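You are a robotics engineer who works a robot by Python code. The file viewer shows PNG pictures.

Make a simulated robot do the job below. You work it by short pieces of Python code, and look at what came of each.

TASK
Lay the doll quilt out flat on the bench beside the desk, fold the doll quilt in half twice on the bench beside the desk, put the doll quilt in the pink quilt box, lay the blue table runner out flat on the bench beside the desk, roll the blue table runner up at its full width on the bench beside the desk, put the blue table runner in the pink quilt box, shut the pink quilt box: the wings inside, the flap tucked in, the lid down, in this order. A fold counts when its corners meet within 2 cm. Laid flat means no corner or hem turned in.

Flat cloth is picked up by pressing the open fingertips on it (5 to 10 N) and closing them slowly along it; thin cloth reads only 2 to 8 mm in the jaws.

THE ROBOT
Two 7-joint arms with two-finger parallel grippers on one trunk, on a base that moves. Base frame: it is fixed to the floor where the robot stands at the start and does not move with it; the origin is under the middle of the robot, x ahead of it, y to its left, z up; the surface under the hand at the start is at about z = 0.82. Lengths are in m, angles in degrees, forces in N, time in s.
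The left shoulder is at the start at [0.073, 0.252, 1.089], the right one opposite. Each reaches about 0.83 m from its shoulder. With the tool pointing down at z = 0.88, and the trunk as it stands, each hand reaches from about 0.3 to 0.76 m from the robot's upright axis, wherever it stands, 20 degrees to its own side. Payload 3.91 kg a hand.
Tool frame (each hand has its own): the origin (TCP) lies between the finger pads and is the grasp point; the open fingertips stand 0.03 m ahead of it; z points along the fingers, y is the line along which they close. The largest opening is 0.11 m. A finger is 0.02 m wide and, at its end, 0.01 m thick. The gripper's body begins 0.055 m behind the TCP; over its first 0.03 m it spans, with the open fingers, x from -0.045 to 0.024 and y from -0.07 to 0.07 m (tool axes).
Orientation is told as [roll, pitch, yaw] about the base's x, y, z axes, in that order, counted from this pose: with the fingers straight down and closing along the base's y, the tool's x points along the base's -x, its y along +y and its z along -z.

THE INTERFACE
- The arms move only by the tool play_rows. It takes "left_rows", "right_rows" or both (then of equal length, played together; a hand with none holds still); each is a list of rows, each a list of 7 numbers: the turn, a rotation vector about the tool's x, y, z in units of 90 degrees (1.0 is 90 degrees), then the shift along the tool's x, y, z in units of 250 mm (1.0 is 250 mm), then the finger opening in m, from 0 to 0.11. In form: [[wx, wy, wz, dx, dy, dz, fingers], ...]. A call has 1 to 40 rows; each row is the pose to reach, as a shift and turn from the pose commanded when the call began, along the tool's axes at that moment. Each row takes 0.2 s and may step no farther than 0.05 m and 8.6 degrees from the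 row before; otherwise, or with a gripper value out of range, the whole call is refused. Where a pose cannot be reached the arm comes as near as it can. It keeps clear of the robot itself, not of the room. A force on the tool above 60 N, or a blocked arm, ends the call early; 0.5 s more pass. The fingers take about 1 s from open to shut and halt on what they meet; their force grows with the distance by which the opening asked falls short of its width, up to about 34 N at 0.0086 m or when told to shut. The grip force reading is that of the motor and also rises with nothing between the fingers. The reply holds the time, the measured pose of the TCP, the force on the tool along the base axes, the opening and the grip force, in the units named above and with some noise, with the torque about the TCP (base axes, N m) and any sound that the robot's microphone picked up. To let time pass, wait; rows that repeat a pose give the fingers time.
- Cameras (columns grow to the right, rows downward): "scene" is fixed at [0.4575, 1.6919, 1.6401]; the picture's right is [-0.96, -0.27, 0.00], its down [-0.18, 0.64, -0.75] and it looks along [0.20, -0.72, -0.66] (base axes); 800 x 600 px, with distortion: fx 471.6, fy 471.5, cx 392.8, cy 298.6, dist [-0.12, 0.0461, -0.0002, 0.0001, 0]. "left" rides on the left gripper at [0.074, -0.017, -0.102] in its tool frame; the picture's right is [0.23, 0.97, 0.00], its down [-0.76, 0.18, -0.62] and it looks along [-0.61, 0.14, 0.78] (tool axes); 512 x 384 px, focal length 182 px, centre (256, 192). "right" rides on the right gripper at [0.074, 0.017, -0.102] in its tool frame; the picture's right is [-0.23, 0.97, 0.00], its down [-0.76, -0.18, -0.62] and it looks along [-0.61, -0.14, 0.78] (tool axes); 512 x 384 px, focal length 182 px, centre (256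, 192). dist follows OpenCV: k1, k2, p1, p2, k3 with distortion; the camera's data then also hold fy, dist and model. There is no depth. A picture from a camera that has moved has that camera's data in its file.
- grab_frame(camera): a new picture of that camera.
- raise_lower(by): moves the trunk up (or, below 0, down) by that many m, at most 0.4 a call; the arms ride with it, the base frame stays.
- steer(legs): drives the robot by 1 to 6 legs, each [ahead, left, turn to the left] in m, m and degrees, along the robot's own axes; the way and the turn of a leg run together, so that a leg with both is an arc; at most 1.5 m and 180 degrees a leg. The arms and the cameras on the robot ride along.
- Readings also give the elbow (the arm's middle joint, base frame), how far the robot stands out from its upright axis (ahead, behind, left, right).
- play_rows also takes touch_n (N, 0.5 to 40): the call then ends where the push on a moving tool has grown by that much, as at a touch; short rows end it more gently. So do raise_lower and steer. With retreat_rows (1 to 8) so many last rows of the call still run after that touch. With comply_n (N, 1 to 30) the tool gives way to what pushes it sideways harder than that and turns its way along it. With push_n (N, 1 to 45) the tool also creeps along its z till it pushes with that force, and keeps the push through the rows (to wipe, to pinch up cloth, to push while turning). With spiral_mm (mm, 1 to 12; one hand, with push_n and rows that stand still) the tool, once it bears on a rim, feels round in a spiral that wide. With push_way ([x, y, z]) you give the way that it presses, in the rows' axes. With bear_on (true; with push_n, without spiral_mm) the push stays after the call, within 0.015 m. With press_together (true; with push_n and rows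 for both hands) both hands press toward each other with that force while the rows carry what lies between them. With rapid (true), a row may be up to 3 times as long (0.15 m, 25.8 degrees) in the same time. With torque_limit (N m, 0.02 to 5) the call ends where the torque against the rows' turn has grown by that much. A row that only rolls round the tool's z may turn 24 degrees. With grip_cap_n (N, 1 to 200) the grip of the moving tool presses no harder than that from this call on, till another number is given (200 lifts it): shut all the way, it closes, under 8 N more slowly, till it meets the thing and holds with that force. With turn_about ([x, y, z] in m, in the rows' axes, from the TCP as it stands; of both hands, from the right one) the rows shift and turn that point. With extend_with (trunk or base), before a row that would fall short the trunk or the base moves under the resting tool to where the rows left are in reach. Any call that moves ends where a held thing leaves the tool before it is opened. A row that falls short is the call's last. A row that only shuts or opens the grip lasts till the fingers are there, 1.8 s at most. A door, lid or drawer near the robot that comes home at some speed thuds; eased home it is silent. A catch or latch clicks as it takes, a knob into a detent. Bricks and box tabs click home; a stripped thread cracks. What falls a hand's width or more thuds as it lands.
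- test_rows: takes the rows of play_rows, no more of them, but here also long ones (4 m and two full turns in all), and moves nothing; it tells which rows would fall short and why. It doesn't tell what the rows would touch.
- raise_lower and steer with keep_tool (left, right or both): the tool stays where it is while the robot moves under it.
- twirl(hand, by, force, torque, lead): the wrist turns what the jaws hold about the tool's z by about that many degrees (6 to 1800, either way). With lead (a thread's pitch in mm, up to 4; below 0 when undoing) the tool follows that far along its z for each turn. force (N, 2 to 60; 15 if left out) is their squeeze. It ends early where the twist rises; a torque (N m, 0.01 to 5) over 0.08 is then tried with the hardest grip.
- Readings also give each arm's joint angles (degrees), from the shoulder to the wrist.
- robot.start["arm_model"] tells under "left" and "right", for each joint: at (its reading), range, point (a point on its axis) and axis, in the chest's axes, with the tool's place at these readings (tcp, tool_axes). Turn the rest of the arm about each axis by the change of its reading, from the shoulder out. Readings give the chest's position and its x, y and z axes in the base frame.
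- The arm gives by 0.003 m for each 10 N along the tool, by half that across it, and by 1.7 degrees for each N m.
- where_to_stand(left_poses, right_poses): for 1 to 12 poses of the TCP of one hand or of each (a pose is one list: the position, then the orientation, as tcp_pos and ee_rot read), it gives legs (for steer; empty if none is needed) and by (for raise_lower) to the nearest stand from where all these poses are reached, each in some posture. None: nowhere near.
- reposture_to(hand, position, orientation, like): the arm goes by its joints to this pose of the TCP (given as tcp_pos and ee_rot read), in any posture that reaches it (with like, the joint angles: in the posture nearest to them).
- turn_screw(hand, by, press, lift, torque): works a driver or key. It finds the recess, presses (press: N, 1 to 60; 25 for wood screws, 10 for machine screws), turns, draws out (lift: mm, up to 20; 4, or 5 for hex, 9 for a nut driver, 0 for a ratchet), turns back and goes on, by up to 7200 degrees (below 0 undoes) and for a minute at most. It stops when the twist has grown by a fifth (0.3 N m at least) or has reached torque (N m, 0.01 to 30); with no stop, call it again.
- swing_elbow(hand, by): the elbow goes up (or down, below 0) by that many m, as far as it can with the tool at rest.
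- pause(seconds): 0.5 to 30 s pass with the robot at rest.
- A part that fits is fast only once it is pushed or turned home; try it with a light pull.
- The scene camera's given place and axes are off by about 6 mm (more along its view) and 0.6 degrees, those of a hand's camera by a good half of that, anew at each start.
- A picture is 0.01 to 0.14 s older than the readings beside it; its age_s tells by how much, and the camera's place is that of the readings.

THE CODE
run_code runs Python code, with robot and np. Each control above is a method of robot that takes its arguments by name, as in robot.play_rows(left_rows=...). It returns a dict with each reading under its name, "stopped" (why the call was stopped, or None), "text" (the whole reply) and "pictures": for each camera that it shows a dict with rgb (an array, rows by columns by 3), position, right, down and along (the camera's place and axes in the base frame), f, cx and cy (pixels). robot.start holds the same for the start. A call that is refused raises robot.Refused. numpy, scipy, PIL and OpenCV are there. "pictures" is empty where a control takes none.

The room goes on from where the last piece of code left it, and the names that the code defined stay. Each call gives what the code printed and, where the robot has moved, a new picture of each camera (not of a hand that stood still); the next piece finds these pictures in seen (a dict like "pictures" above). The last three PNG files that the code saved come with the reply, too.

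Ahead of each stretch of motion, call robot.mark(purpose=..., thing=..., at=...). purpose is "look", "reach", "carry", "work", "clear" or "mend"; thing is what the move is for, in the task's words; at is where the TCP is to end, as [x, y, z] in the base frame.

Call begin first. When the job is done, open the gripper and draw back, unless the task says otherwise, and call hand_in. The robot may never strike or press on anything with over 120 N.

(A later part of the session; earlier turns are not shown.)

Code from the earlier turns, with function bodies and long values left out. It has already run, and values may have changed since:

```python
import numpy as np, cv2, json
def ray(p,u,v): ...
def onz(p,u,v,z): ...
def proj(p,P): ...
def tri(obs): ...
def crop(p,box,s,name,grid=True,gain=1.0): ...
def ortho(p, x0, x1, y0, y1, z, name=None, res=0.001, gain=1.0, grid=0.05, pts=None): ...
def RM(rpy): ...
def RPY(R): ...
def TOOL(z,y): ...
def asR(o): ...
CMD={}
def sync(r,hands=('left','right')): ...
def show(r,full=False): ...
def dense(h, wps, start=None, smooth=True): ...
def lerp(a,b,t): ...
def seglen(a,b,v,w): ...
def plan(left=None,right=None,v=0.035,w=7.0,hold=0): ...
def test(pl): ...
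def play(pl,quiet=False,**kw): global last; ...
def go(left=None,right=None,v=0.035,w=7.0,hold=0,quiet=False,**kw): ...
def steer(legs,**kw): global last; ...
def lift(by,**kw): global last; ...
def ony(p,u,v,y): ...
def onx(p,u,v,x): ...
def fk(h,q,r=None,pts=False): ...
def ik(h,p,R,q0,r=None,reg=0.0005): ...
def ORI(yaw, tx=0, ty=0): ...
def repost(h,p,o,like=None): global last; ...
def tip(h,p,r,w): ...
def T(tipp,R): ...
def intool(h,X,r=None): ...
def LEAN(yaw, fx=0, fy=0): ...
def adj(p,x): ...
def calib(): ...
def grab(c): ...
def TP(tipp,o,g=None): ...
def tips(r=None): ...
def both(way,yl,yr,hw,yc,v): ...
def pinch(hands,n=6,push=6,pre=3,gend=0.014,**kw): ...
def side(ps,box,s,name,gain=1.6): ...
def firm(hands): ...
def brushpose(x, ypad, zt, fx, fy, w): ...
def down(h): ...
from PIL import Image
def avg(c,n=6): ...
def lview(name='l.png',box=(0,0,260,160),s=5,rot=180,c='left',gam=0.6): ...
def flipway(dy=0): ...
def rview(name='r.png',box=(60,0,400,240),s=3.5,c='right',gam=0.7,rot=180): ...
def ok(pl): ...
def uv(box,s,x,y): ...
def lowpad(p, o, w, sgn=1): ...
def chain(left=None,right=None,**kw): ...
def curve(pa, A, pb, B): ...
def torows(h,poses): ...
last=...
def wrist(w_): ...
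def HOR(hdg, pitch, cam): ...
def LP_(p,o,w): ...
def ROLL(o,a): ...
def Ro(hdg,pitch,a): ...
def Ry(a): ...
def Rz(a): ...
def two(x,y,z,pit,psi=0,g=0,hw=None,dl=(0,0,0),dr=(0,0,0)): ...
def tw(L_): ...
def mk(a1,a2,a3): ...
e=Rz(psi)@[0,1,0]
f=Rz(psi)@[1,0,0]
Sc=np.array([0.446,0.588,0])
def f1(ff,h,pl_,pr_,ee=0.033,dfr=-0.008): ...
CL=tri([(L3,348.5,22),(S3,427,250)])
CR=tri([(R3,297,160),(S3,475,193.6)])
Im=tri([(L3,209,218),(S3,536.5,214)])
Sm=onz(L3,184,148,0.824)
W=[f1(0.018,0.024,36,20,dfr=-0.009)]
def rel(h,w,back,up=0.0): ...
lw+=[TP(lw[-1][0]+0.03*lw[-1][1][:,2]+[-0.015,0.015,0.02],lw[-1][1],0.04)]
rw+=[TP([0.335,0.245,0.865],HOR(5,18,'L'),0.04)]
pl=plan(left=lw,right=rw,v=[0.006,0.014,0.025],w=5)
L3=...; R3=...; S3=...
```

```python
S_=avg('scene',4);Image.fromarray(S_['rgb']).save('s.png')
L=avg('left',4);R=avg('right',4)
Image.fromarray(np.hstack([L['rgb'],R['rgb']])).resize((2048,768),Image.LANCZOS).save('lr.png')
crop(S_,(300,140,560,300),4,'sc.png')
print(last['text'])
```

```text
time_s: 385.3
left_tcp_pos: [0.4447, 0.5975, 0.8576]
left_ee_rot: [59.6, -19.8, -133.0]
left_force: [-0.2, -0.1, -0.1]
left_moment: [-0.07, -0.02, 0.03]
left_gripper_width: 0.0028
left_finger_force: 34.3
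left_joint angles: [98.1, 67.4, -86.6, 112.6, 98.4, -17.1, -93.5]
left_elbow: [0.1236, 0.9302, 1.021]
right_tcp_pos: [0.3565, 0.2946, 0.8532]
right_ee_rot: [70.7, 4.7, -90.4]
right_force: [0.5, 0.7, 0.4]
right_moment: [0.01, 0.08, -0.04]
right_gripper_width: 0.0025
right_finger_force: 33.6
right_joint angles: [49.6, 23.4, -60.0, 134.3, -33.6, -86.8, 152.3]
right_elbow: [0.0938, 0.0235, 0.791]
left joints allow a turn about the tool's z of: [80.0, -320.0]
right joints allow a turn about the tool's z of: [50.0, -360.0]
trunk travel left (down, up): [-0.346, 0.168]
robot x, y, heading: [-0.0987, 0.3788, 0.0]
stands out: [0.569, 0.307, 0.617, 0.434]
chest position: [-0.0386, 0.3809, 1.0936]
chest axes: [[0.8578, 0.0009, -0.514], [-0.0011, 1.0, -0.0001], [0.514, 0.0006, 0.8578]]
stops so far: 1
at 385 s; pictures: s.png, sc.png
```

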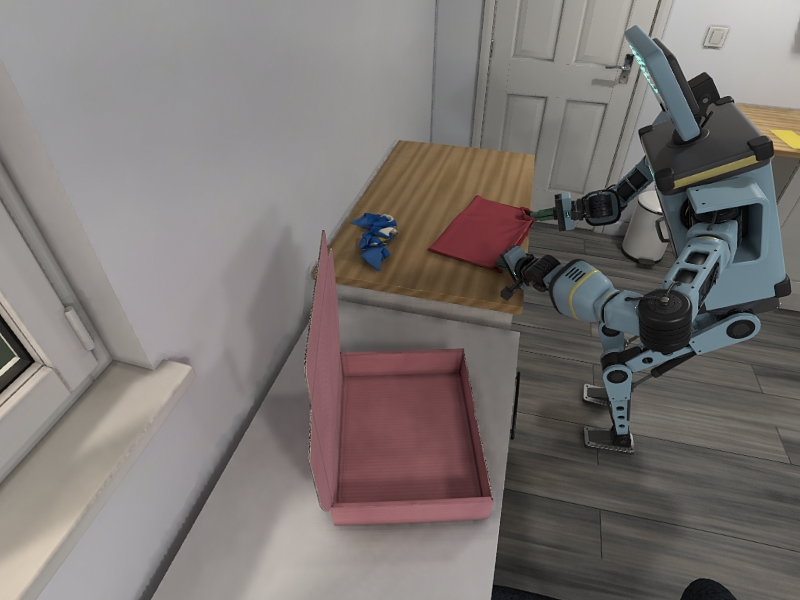

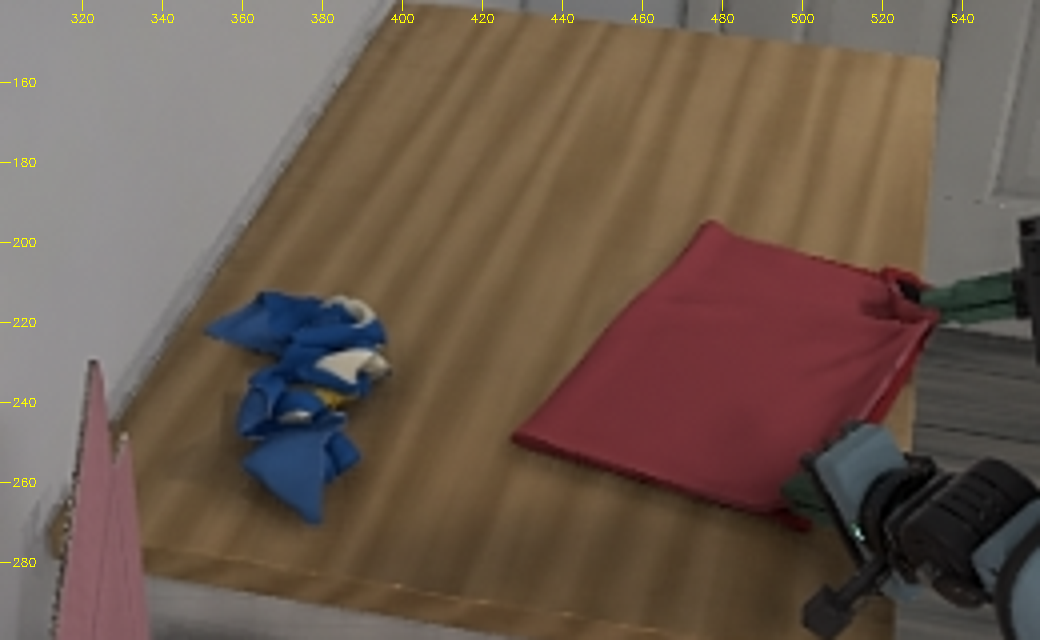

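```python
def rot_view(p,name,k=1,s=2,gam=0.7):
    a=np.rot90(p['rgb'],k);a=cv2.resize(np.ascontiguousarray(a),None,fx=s,fy=s,interpolation=cv2.INTER_CUBIC)
    a=(np.clip((a/255.)**gam*1.15,0,1)*255).astype(np.uint8);Image.fromarray(a).save(name)
for p,n in((L,'l.png'),(R,'r.png')):
    print(p['position'],p['down'],p['right'])
    rot_view(p,n,k=0)
```

```text
[0.43   0.7234 0.8664] [-0.7073 -0.1011  0.6997] [0.7007 0.0302 0.7128]
[0.2664 0.3642 0.9113] [-0.6514 -0.7584 -0.0222] [ 0.3216 -0.3024  0.8972]
at 385 s; pictures: l.png, r.png
```

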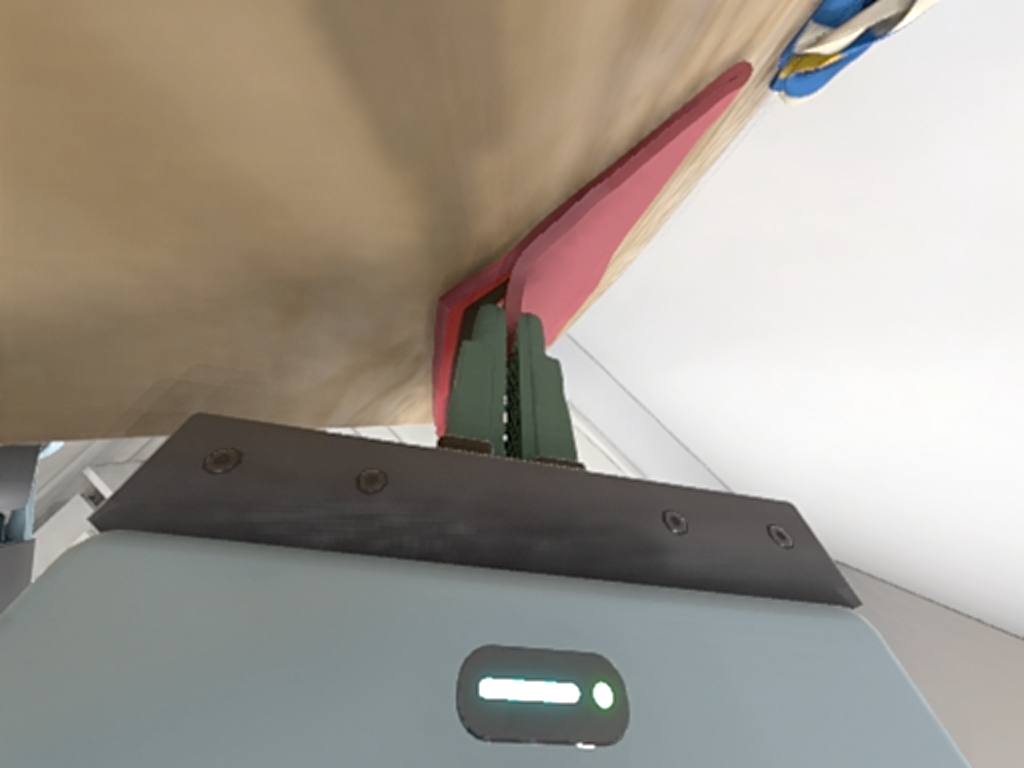

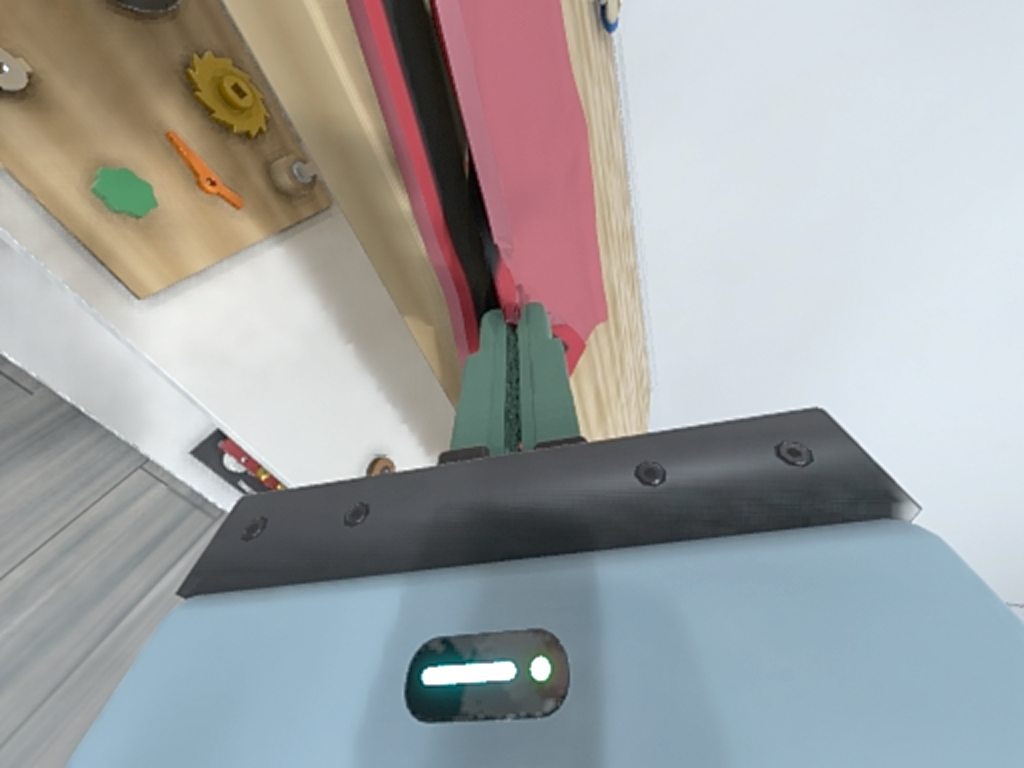

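```python
Wl=rel('left',0.022,0.045,0.006);Wr=rel('right',0.022,0.04,0.002)
pl=plan(left=Wl,right=Wr,v=[0.004,0.012])
print(len(pl['left']))
if ok(pl):
    robot.mark(purpose='clear',thing='doll quilt',at=[float(x) for x in Wl[-1][0]])
    r=play(pl)
    S_=avg('scene',4);crop(S_,(400,170,560,290),7,'sc.png')
    L=avg('left',4);R=avg('right',4);rot_view(L,'l.png',0);rot_view(R,'r.png',0)
```

```text
7
every row is in reach
t 387.3 stopped: None
  left [0.4246, 0.6328, 0.872] [59.3, -19.8, -132.8] F [0.2, 0.2, 0.9] w 0.022 gf 0.1 q [95.1, 74.5, -82.0, 115.8, 108.5, -19.9, -103.7]
  right [0.3211, 0.2905, 0.8657] [70.6, 4.7, -90.4] F [-0.5, -0.6, 0.7] w 0.0218 gf 0.1 q [47.5, 23.5, -63.2, 140.4, -37.6, -91.8, 150.7]
  | left joints allow a turn about the tool's z of: [70.0, -320.0]
  | right joints allow a turn about the tool's z of: [50.0, -360.0]
  | stops so far: 1
at 387 s; pictures: scene, right, left, sc.png, l.png, r.png
```

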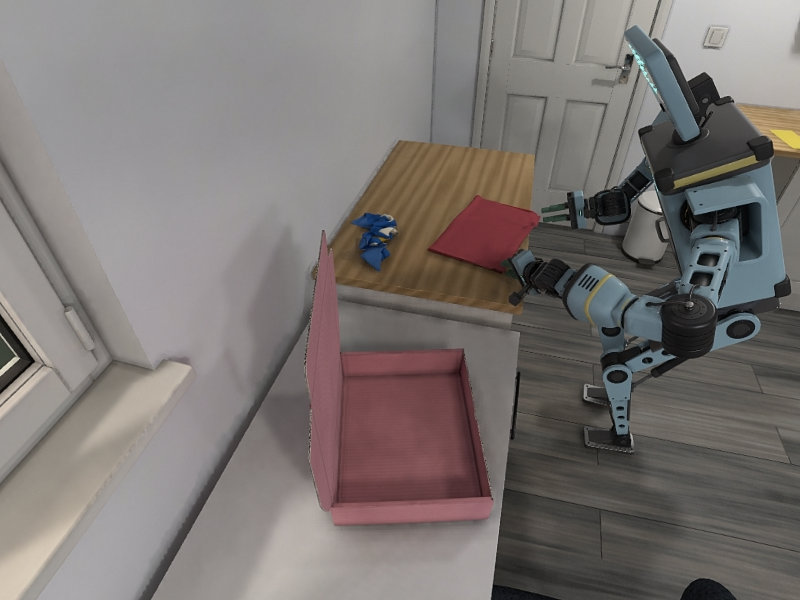

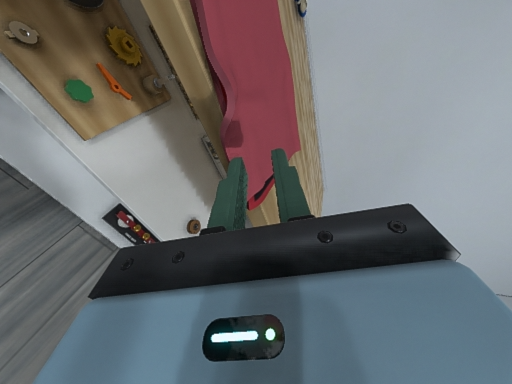

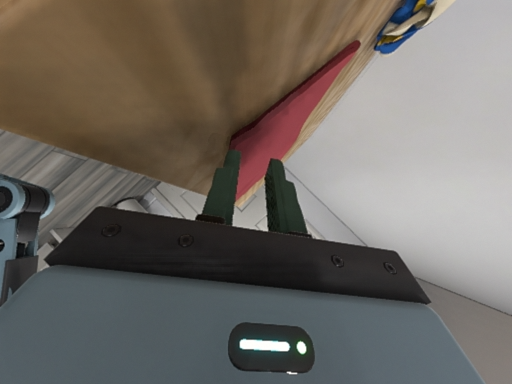

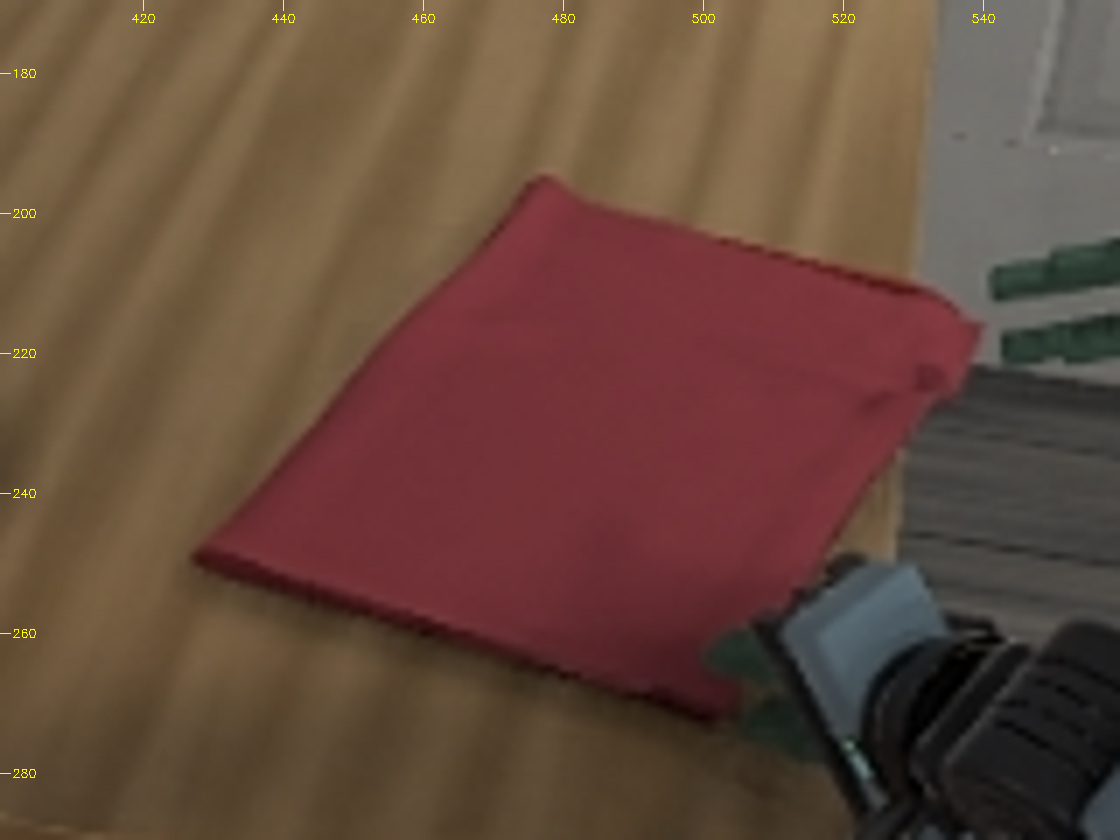

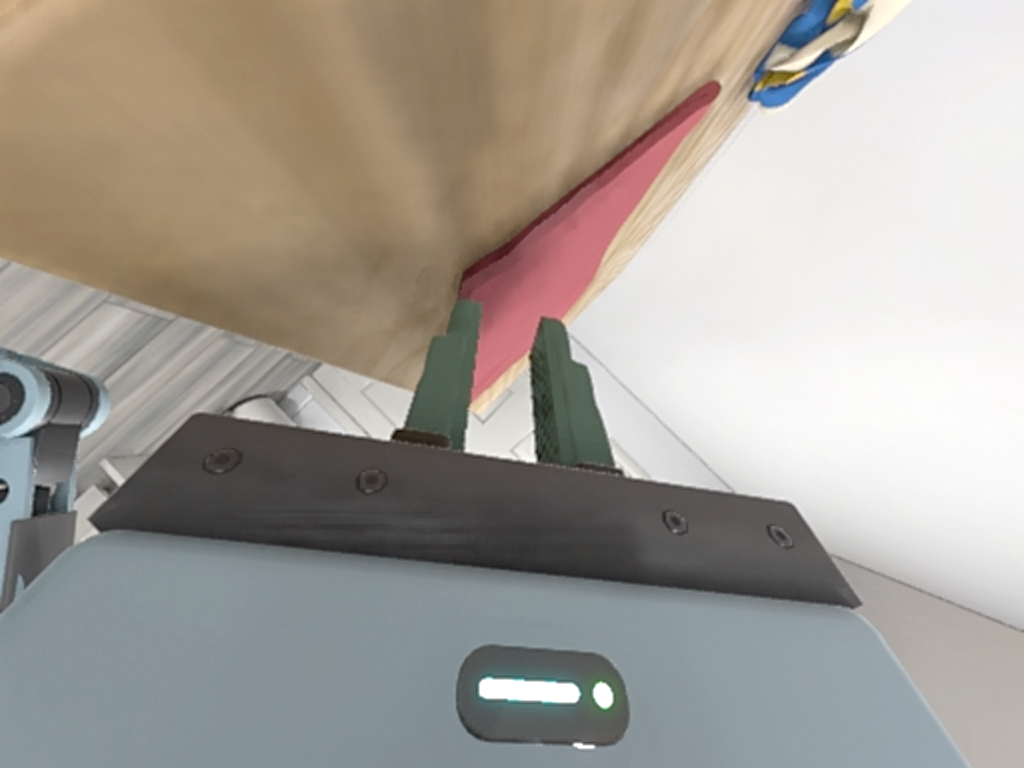

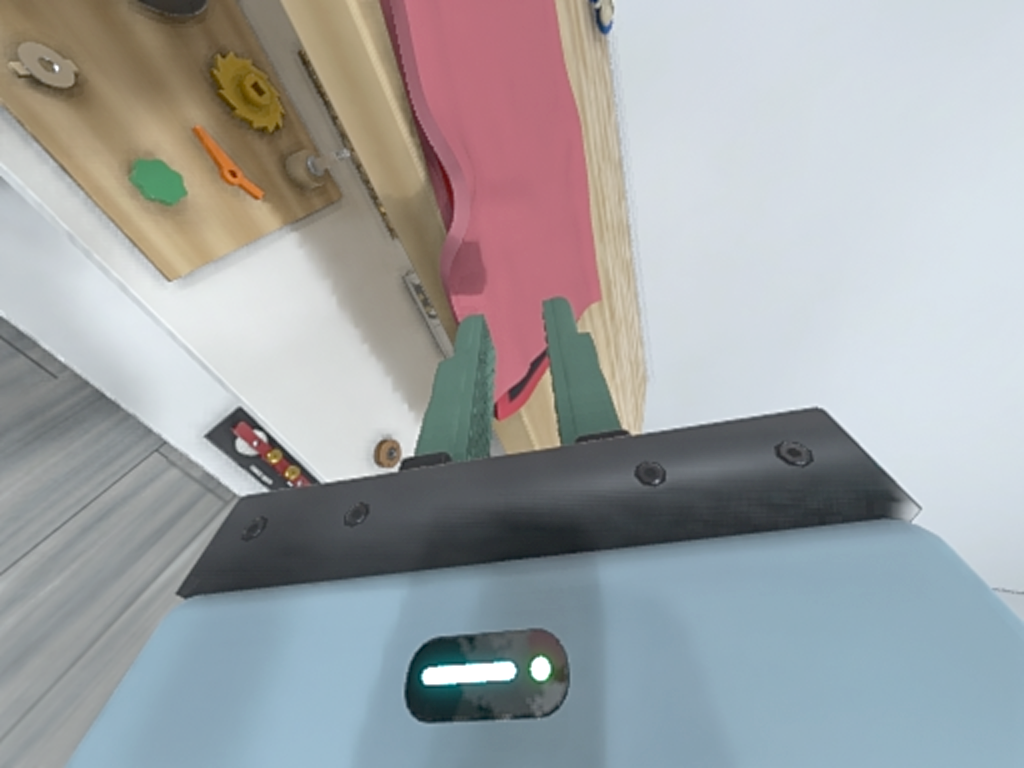

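```python
L1,R1,S1=L,R,S_
crop(R,(200,100,320,230),8,'r.png',gain=1.2)
crop(L,(210,30,370,210),6,'l.png',gain=1.5)
print(R['position'],L['position'])
ortho(S_,0.30,0.75,0.1,0.7,0.832,'o.png',res=0.0006,gain=1.6);
```

```text
[0.2309 0.3619 0.922 ] [0.4094 0.7577 0.8823]
at 387 s; pictures: r.png, l.png, o.png
```

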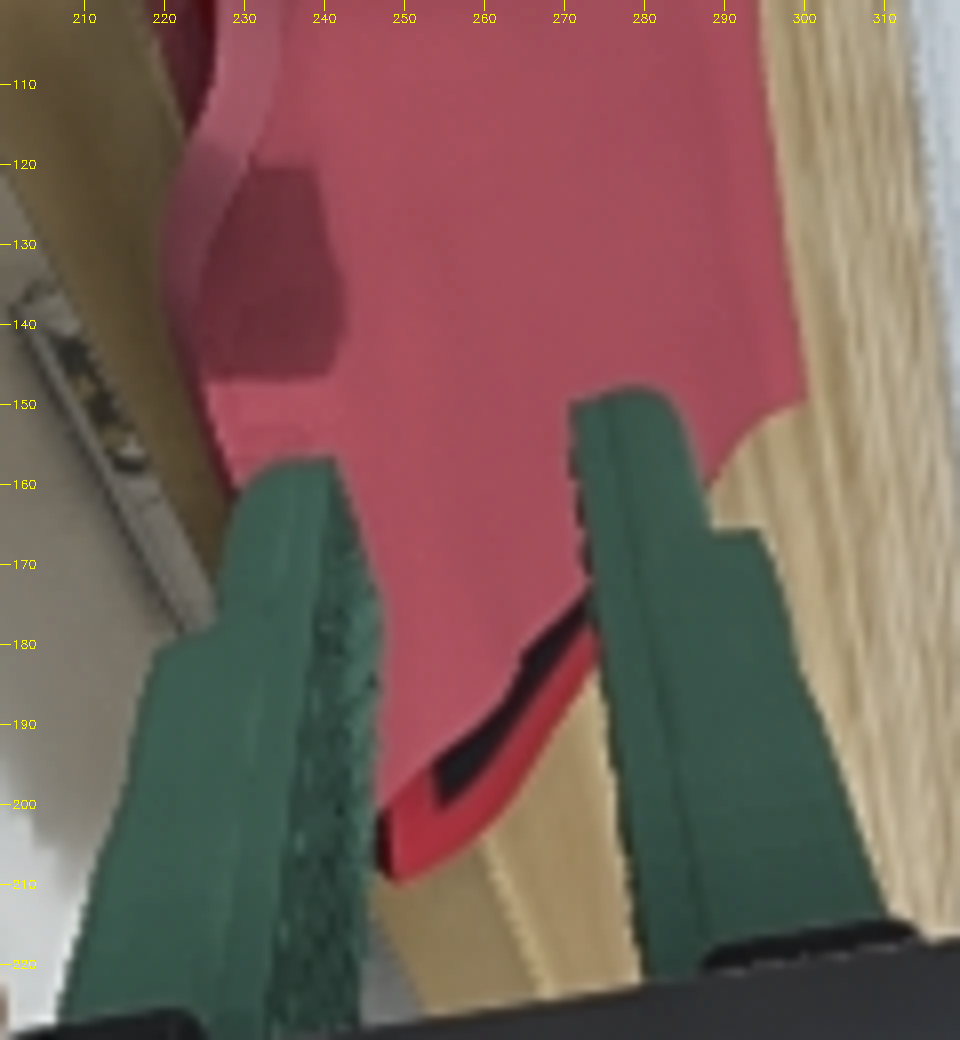

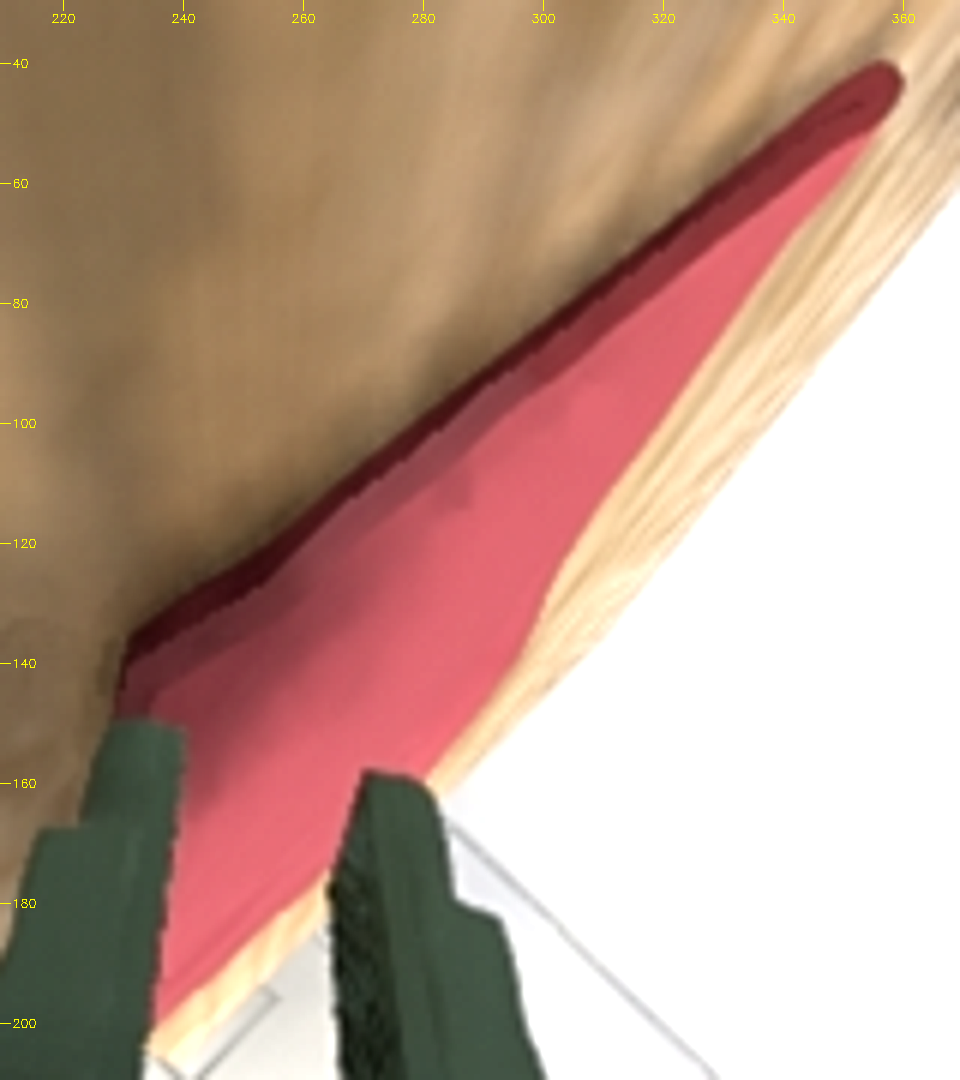

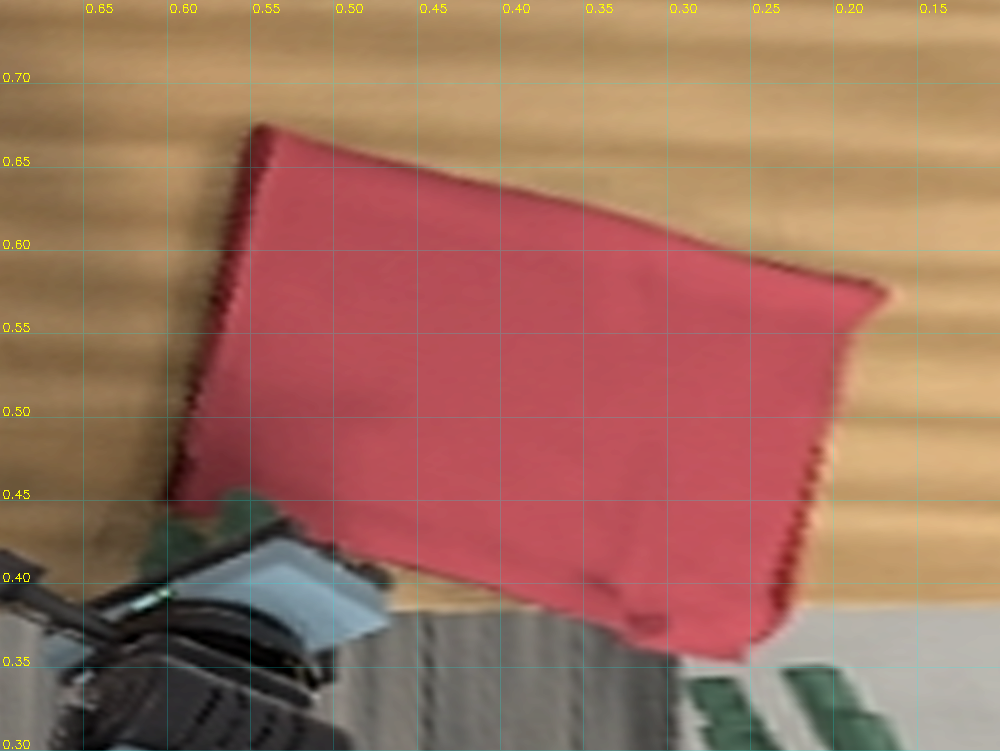

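```python
print(e,f,Sc)
def ef(P): 
    d=np.array(P)[:2]-np.array(Sc)[:2];return np.round([d@np.array(e)[:2],d@np.array(f)[:2]],4)
for nm,px,z in [('low',(262,202),.826),('low',(270,189),.826),('low',(274,181),.826),('blk',(263,190),.826),('top',(258,191.5),.833),('top',(265,182),.833),('top',(272,173),.833),('top',(288,160),.833),('top',(293,153),.833),('crease',(300,149.5),.84),('I',(249,209),.815),('I',(249,209),.82)]:
    P=onz(R1,*px,z);print(nm,P.round(4),ef(P))
for nm,px,z in [('S',(230.5,137),.8204),('Smid',(253,121),.8204),('Btop',(236,146),.833),('creaseL',(358,41),.826),('creaseL',(360,44),.83)]:
    P=onz(L1,*px,z);print(nm,P.round(4),ef(P))
```

```text
[0.23   0.9732 0.    ] [ 0.9732 -0.23    0.    ] [0.446 0.588 0.   ]
low [0.3843 0.216  0.826 ] [-0.3762  0.0256]
low [0.417  0.2103 0.826 ] [-0.3742  0.0587]
low [0.4378 0.2086 0.826 ] [-0.3711  0.0793]
blk [0.3974 0.225  0.826 ] [-0.3644  0.0362]
top [0.3734 0.2428 0.833 ] [-0.3527  0.0088]
top [0.3968 0.2382 0.833 ] [-0.3517  0.0326]
top [0.4243 0.2323 0.833 ] [-0.3511  0.0607]
top [0.5041 0.2035 0.833 ] [-0.3608  0.145 ]
top [0.5436 0.1948 0.833 ] [-0.3602  0.1854]
crease [0.5745 0.1844 0.84  ] [-0.3633  0.2179]
I [0.3679 0.2198 0.815 ] [-0.3763  0.0087]
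I [0.3615 0.2264 0.82  ] [-0.3713  0.0009]
S [0.445  0.5957 0.8204] [ 0.0072 -0.0028]
Smid [0.4747 0.5854 0.8204] [0.0041 0.0286]
Btop [0.4406 0.6047 0.833 ] [ 0.015 -0.009]
creaseL [0.6642 0.5477 0.826 ] [0.011  0.2216]
creaseL [0.6662 0.545  0.83  ] [0.0088 0.2242]
at 387 s; pictures: none, as the robot has not moved
```

```python
def EF(a,b,z): 
    P=np.array(Sc,float)+a*np.array(e)+b*np.array(f);P[2]=z;return P
def OUT(p,o,w):
    # waypoint by the outer tip edge of the lower finger
    s=1 if o[2,1]>0 else -1
    return TP(np.array(p)+s*o[:,1]*(w/2+0.01),o,w)
oL=CMD['left'][1];oR=CMD['right'][1]
Wl=[OUT(EF(0.005,0.0,0.845),oL,0.022),OUT(EF(-0.018,0.024,0.843),oL,0.022),OUT(EF(-0.018,0.024,0.836),oL,0.022)]
Wr=[OUT([0.362,0.275,0.843],oR,0.022),OUT(EF(-0.328,0.034,0.841),oR,0.022),OUT(EF(-0.328,0.034,0.836),oR,0.022)]
pl=plan(left=Wl,right=Wr,v=[0.02,0.02,0.005])
print(len(pl['left']),Wl[-1][0],Wr[-1][0])
if ok(pl):
    robot.mark(purpose='reach',thing='doll quilt',at=[float(x) for x in Wr[-1][0]])
    r=play(pl)
    h='left';r=play({h:[CMD[h]]*4},push_n=4,push_way=down(h),bear_on=True)
    S_=avg('scene',4);crop(S_,(400,170,560,290),7,'sc.png')
    L=avg('left',4);R=avg('right',4);crop(R,(170,40,330,230),5,'r.png',gain=1.2)
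```

```text
7 [0.4618 0.5834 0.8674] [0.3823 0.2586 0.8657]
every row is in reach
t 388.9 stopped: None
  left [0.4606, 0.5841, 0.8658] [59.3, -19.8, -132.8] F [0.1, -0.6, 1.3] w 0.022 gf 0.0 q [102.5, 64.3, -89.3, 110.7, 95.2, -17.8, -88.2]
  right [0.3811, 0.258, 0.8669] [70.6, 4.7, -90.4] F [0.5, -0.7, -0.1] w 0.0218 gf 0.1 q [51.4, 28.5, -54.1, 135.4, -25.8, -83.8, 152.0]
  | left joints allow a turn about the tool's z of: [80.0, -320.0]
  | right joints allow a turn about the tool's z of: [60.0, -360.0]
  | stops so far: 1
t 390.2 stopped: None
  left [0.4611, 0.5837, 0.8611] [59.4, -19.8, -132.8] F [-0.4, 0.4, 1.1] w 0.0214 gf 0.0 q [101.6, 64.0, -89.3, 110.3, 95.5, -17.2, -89.0]
  right [0.3809, 0.258, 0.8672] [70.6, 4.7, -90.4] F [-0.7, 0.4, 0.4] w 0.0218 gf 0.0 q [51.4, 28.5, -54.1, 135.4, -25.8, -83.9, 152.0]
  | left joints allow a turn about the tool's z of: [80.0, -320.0]
  | stops so far: 1
at 390 s; pictures: scene, right, left, sc.png, r.png
```

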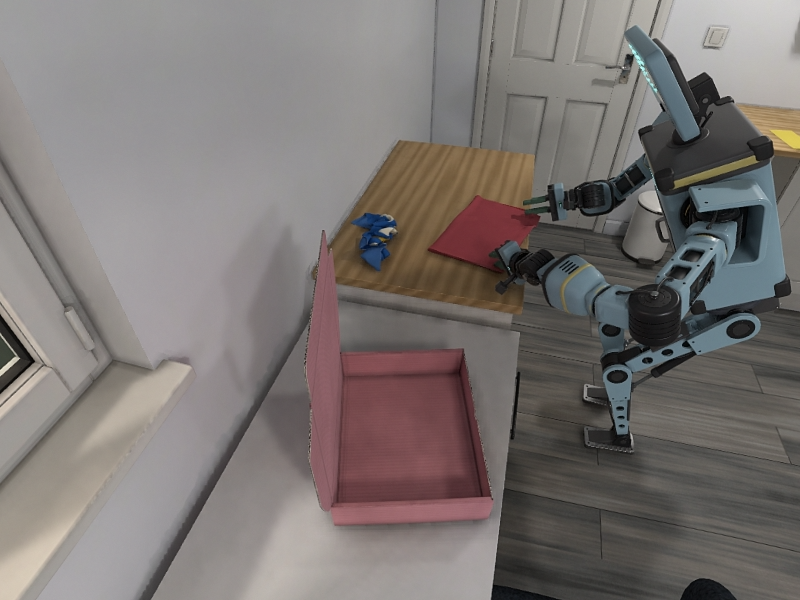

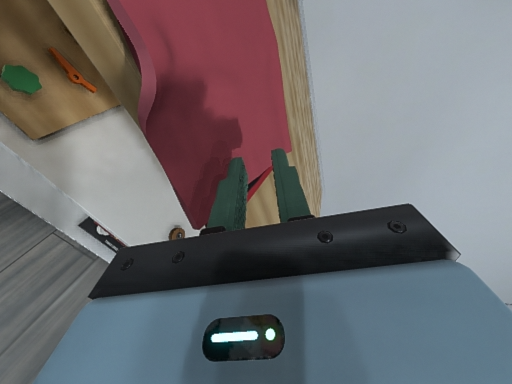

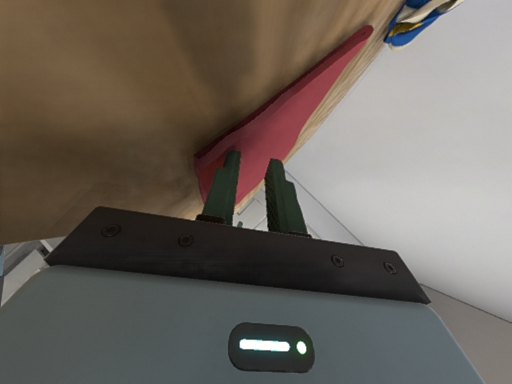

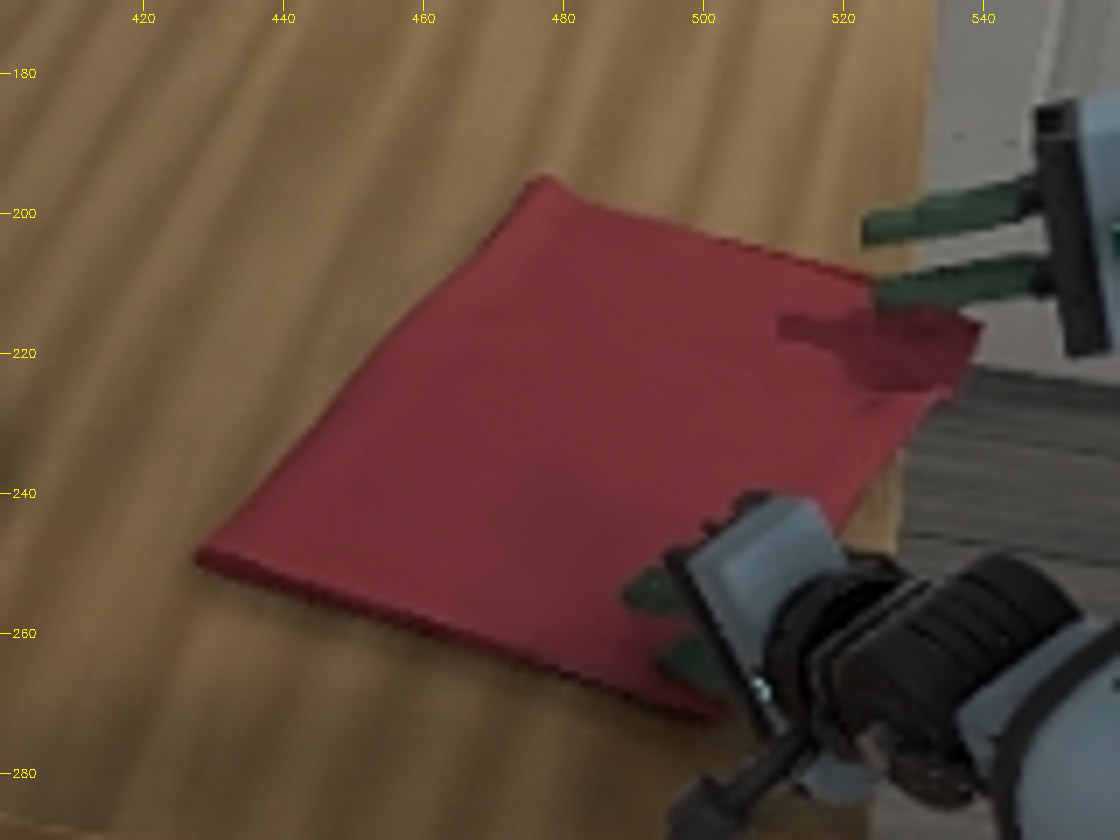

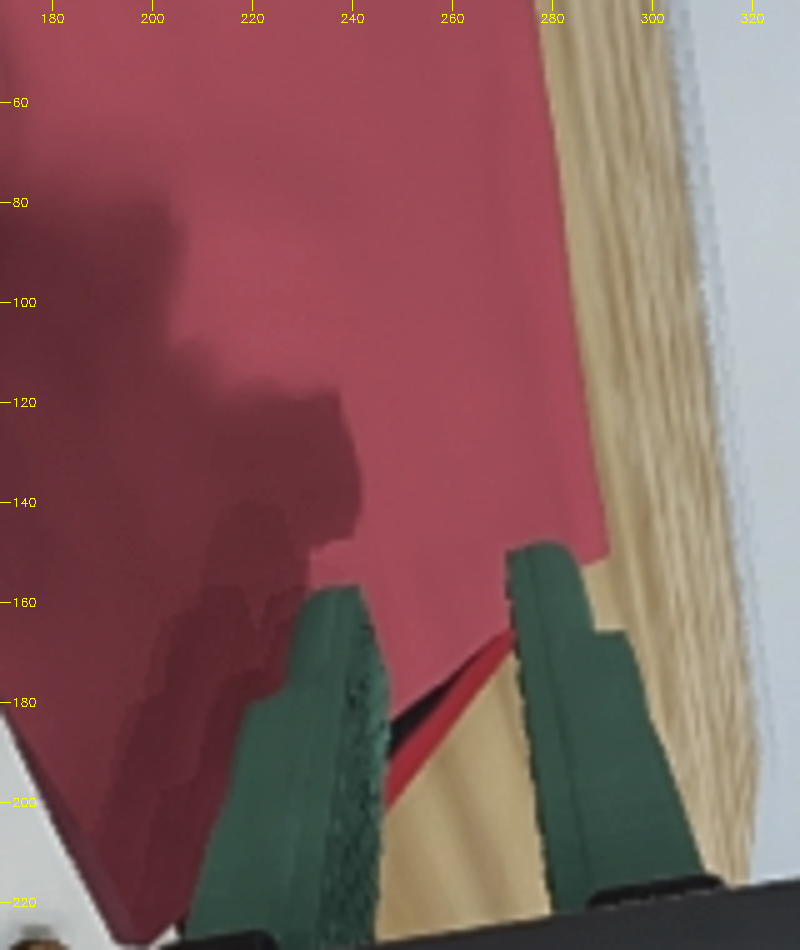

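```python
R2=R
print('K',tri([(R2,193,228.5),(S_,540,216)]))
for z in(0.815,0.82,0.825,0.83): 
    P=onz(R2,193,228.5,z);print(z,P.round(4),ef(P))
robot.mark(purpose='work',thing='doll quilt',at=[float(x) for x in CMD['right'][0]+[0,-0.022,-0.005]])
h='left';r=play({h:[CMD[h]]*6},push_n=5,push_way=down(h),bear_on=True)
h='right';r=play({h:[CMD[h]]*7},push_n=2.5,push_way=down(h))
R=avg('right',4);crop(R,(140,40,330,240),5,'r.png',gain=1.2)
```

```text
K (array([0.3512, 0.2476, 0.826 ]), [0.0014, 0.0014])
0.815 [0.3562 0.24   0.815 ] [-0.3593 -0.0073]
0.82 [0.3533 0.2441 0.82  ] [-0.356  -0.0111]
0.825 [0.3503 0.2482 0.825 ] [-0.3527 -0.0149]
0.83 [0.3474 0.2524 0.83  ] [-0.3493 -0.0187]
t 391.6 stopped: None
  left [0.4606, 0.5833, 0.8595] [59.6, -19.7, -132.8] F [-0.4, 0.4, 4.4] w 0.0213 gf 0.1 q [101.3, 64.0, -89.1, 110.2, 95.6, -16.9, -89.4]
  right [0.3807, 0.258, 0.8672] [70.6, 4.7, -90.4] F [0.5, -0.7, 0.4] w 0.0218 gf 0.0 q [51.4, 28.5, -54.1, 135.4, -25.8, -83.9, 152.0]
  | left joints allow a turn about the tool's z of: [80.0, -320.0]
  | stops so far: 1
t 393.4 stopped: None
  left [0.4606, 0.5834, 0.8596] [59.6, -19.7, -132.8] F [-1.4, 0.1, 5.0] w 0.0213 gf 0.0 q [101.3, 64.0, -89.1, 110.2, 95.6, -16.9, -89.4]
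  right [0.3822, 0.2605, 0.8603] [70.8, 4.7, -90.4] F [0.9, 0.1, -0.1] w 0.0218 gf 0.1 q [50.7, 28.7, -54.2, 134.7, -26.5, -82.8, 152.6]
  | right joints allow a turn about the tool's z of: [60.0, -360.0]
  | stops so far: 1
at 393 s; pictures: scene, right, r.png
```

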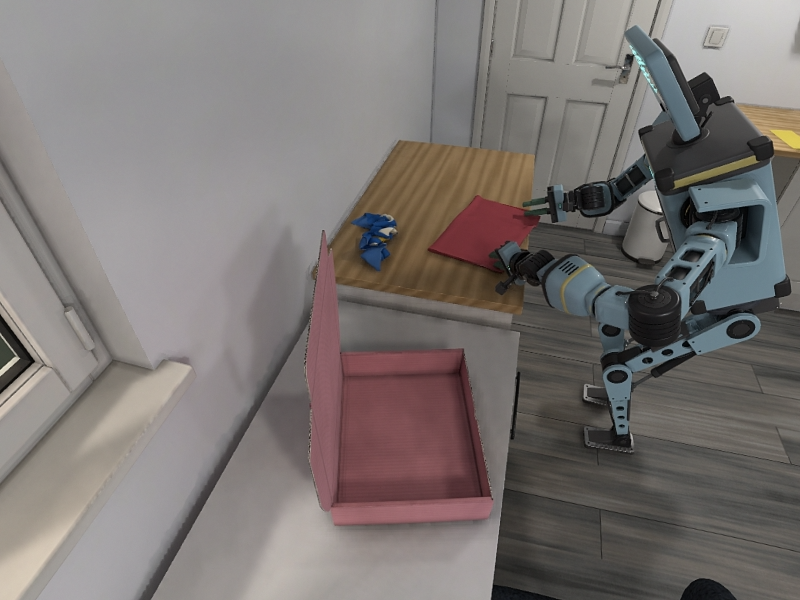

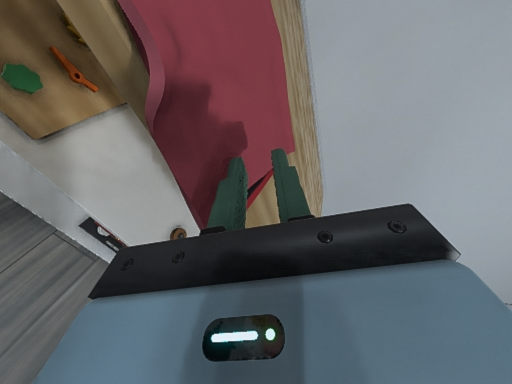

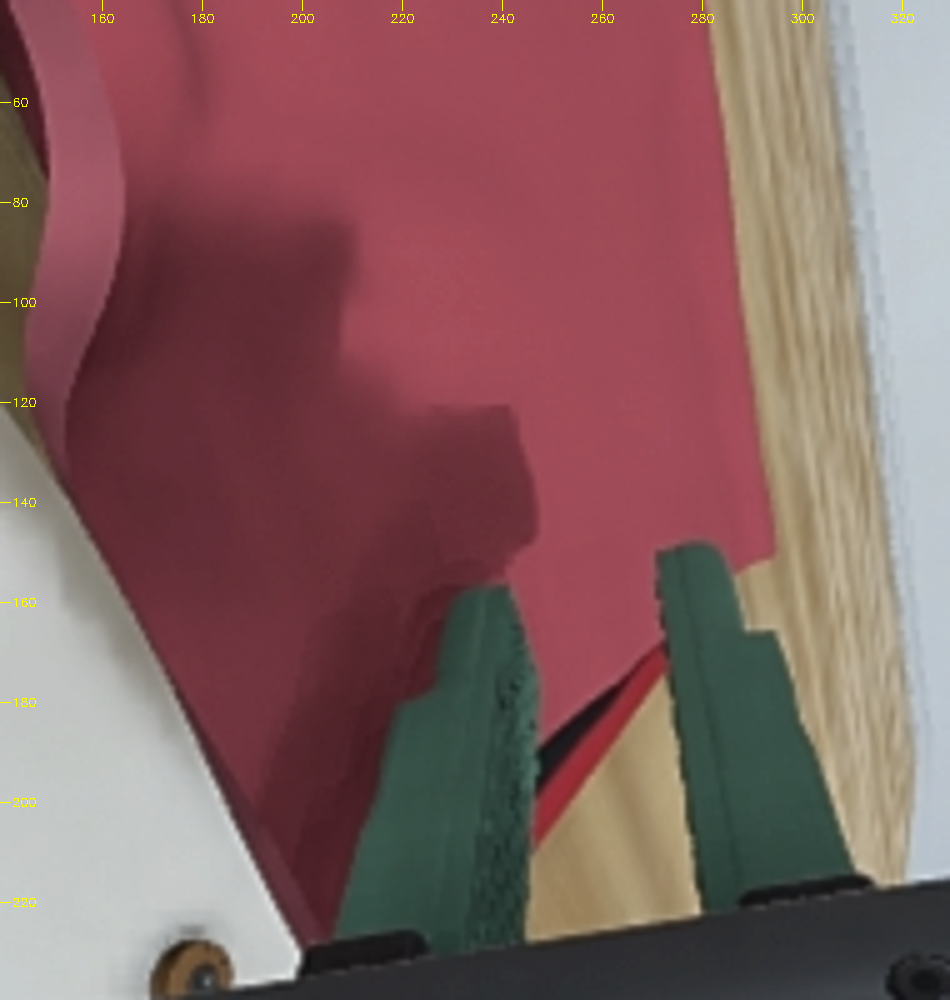

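```python
h='right';p,o,g=CMD[h]
d=-0.018*np.array(e)+0.009*np.array(f)
r=play({h:[(p,o,g)]*5+[(p+d*(k+1)/6,o,g) for k in range(6)]},push_n=2.5,push_way=down(h))
R=avg('right',4);crop(R,(120,20,330,240),5,'r.png',gain=1.2)
S_=avg('scene',4);crop(S_,(400,170,560,290),7,'sc.png')
```

```text
t 396.0 stopped: None
  left [0.4605, 0.5831, 0.8596] [59.6, -19.8, -133.0] F [-0.1, 0.5, 4.6] w 0.0213 gf 0.0 q [101.2, 63.9, -89.1, 110.2, 95.6, -16.8, -89.5]
  right [0.3859, 0.2406, 0.8568] [70.7, 4.7, -90.1] F [0.1, 1.8, 2.8] w 0.0214 gf 0.1 q [49.3, 32.1, -51.8, 135.1, -24.6, -79.7, 153.5]
  | right joints allow a turn about the tool's z of: [60.0, -360.0]
  | stops so far: 1
at 396 s; pictures: scene, right, r.png, sc.png
```

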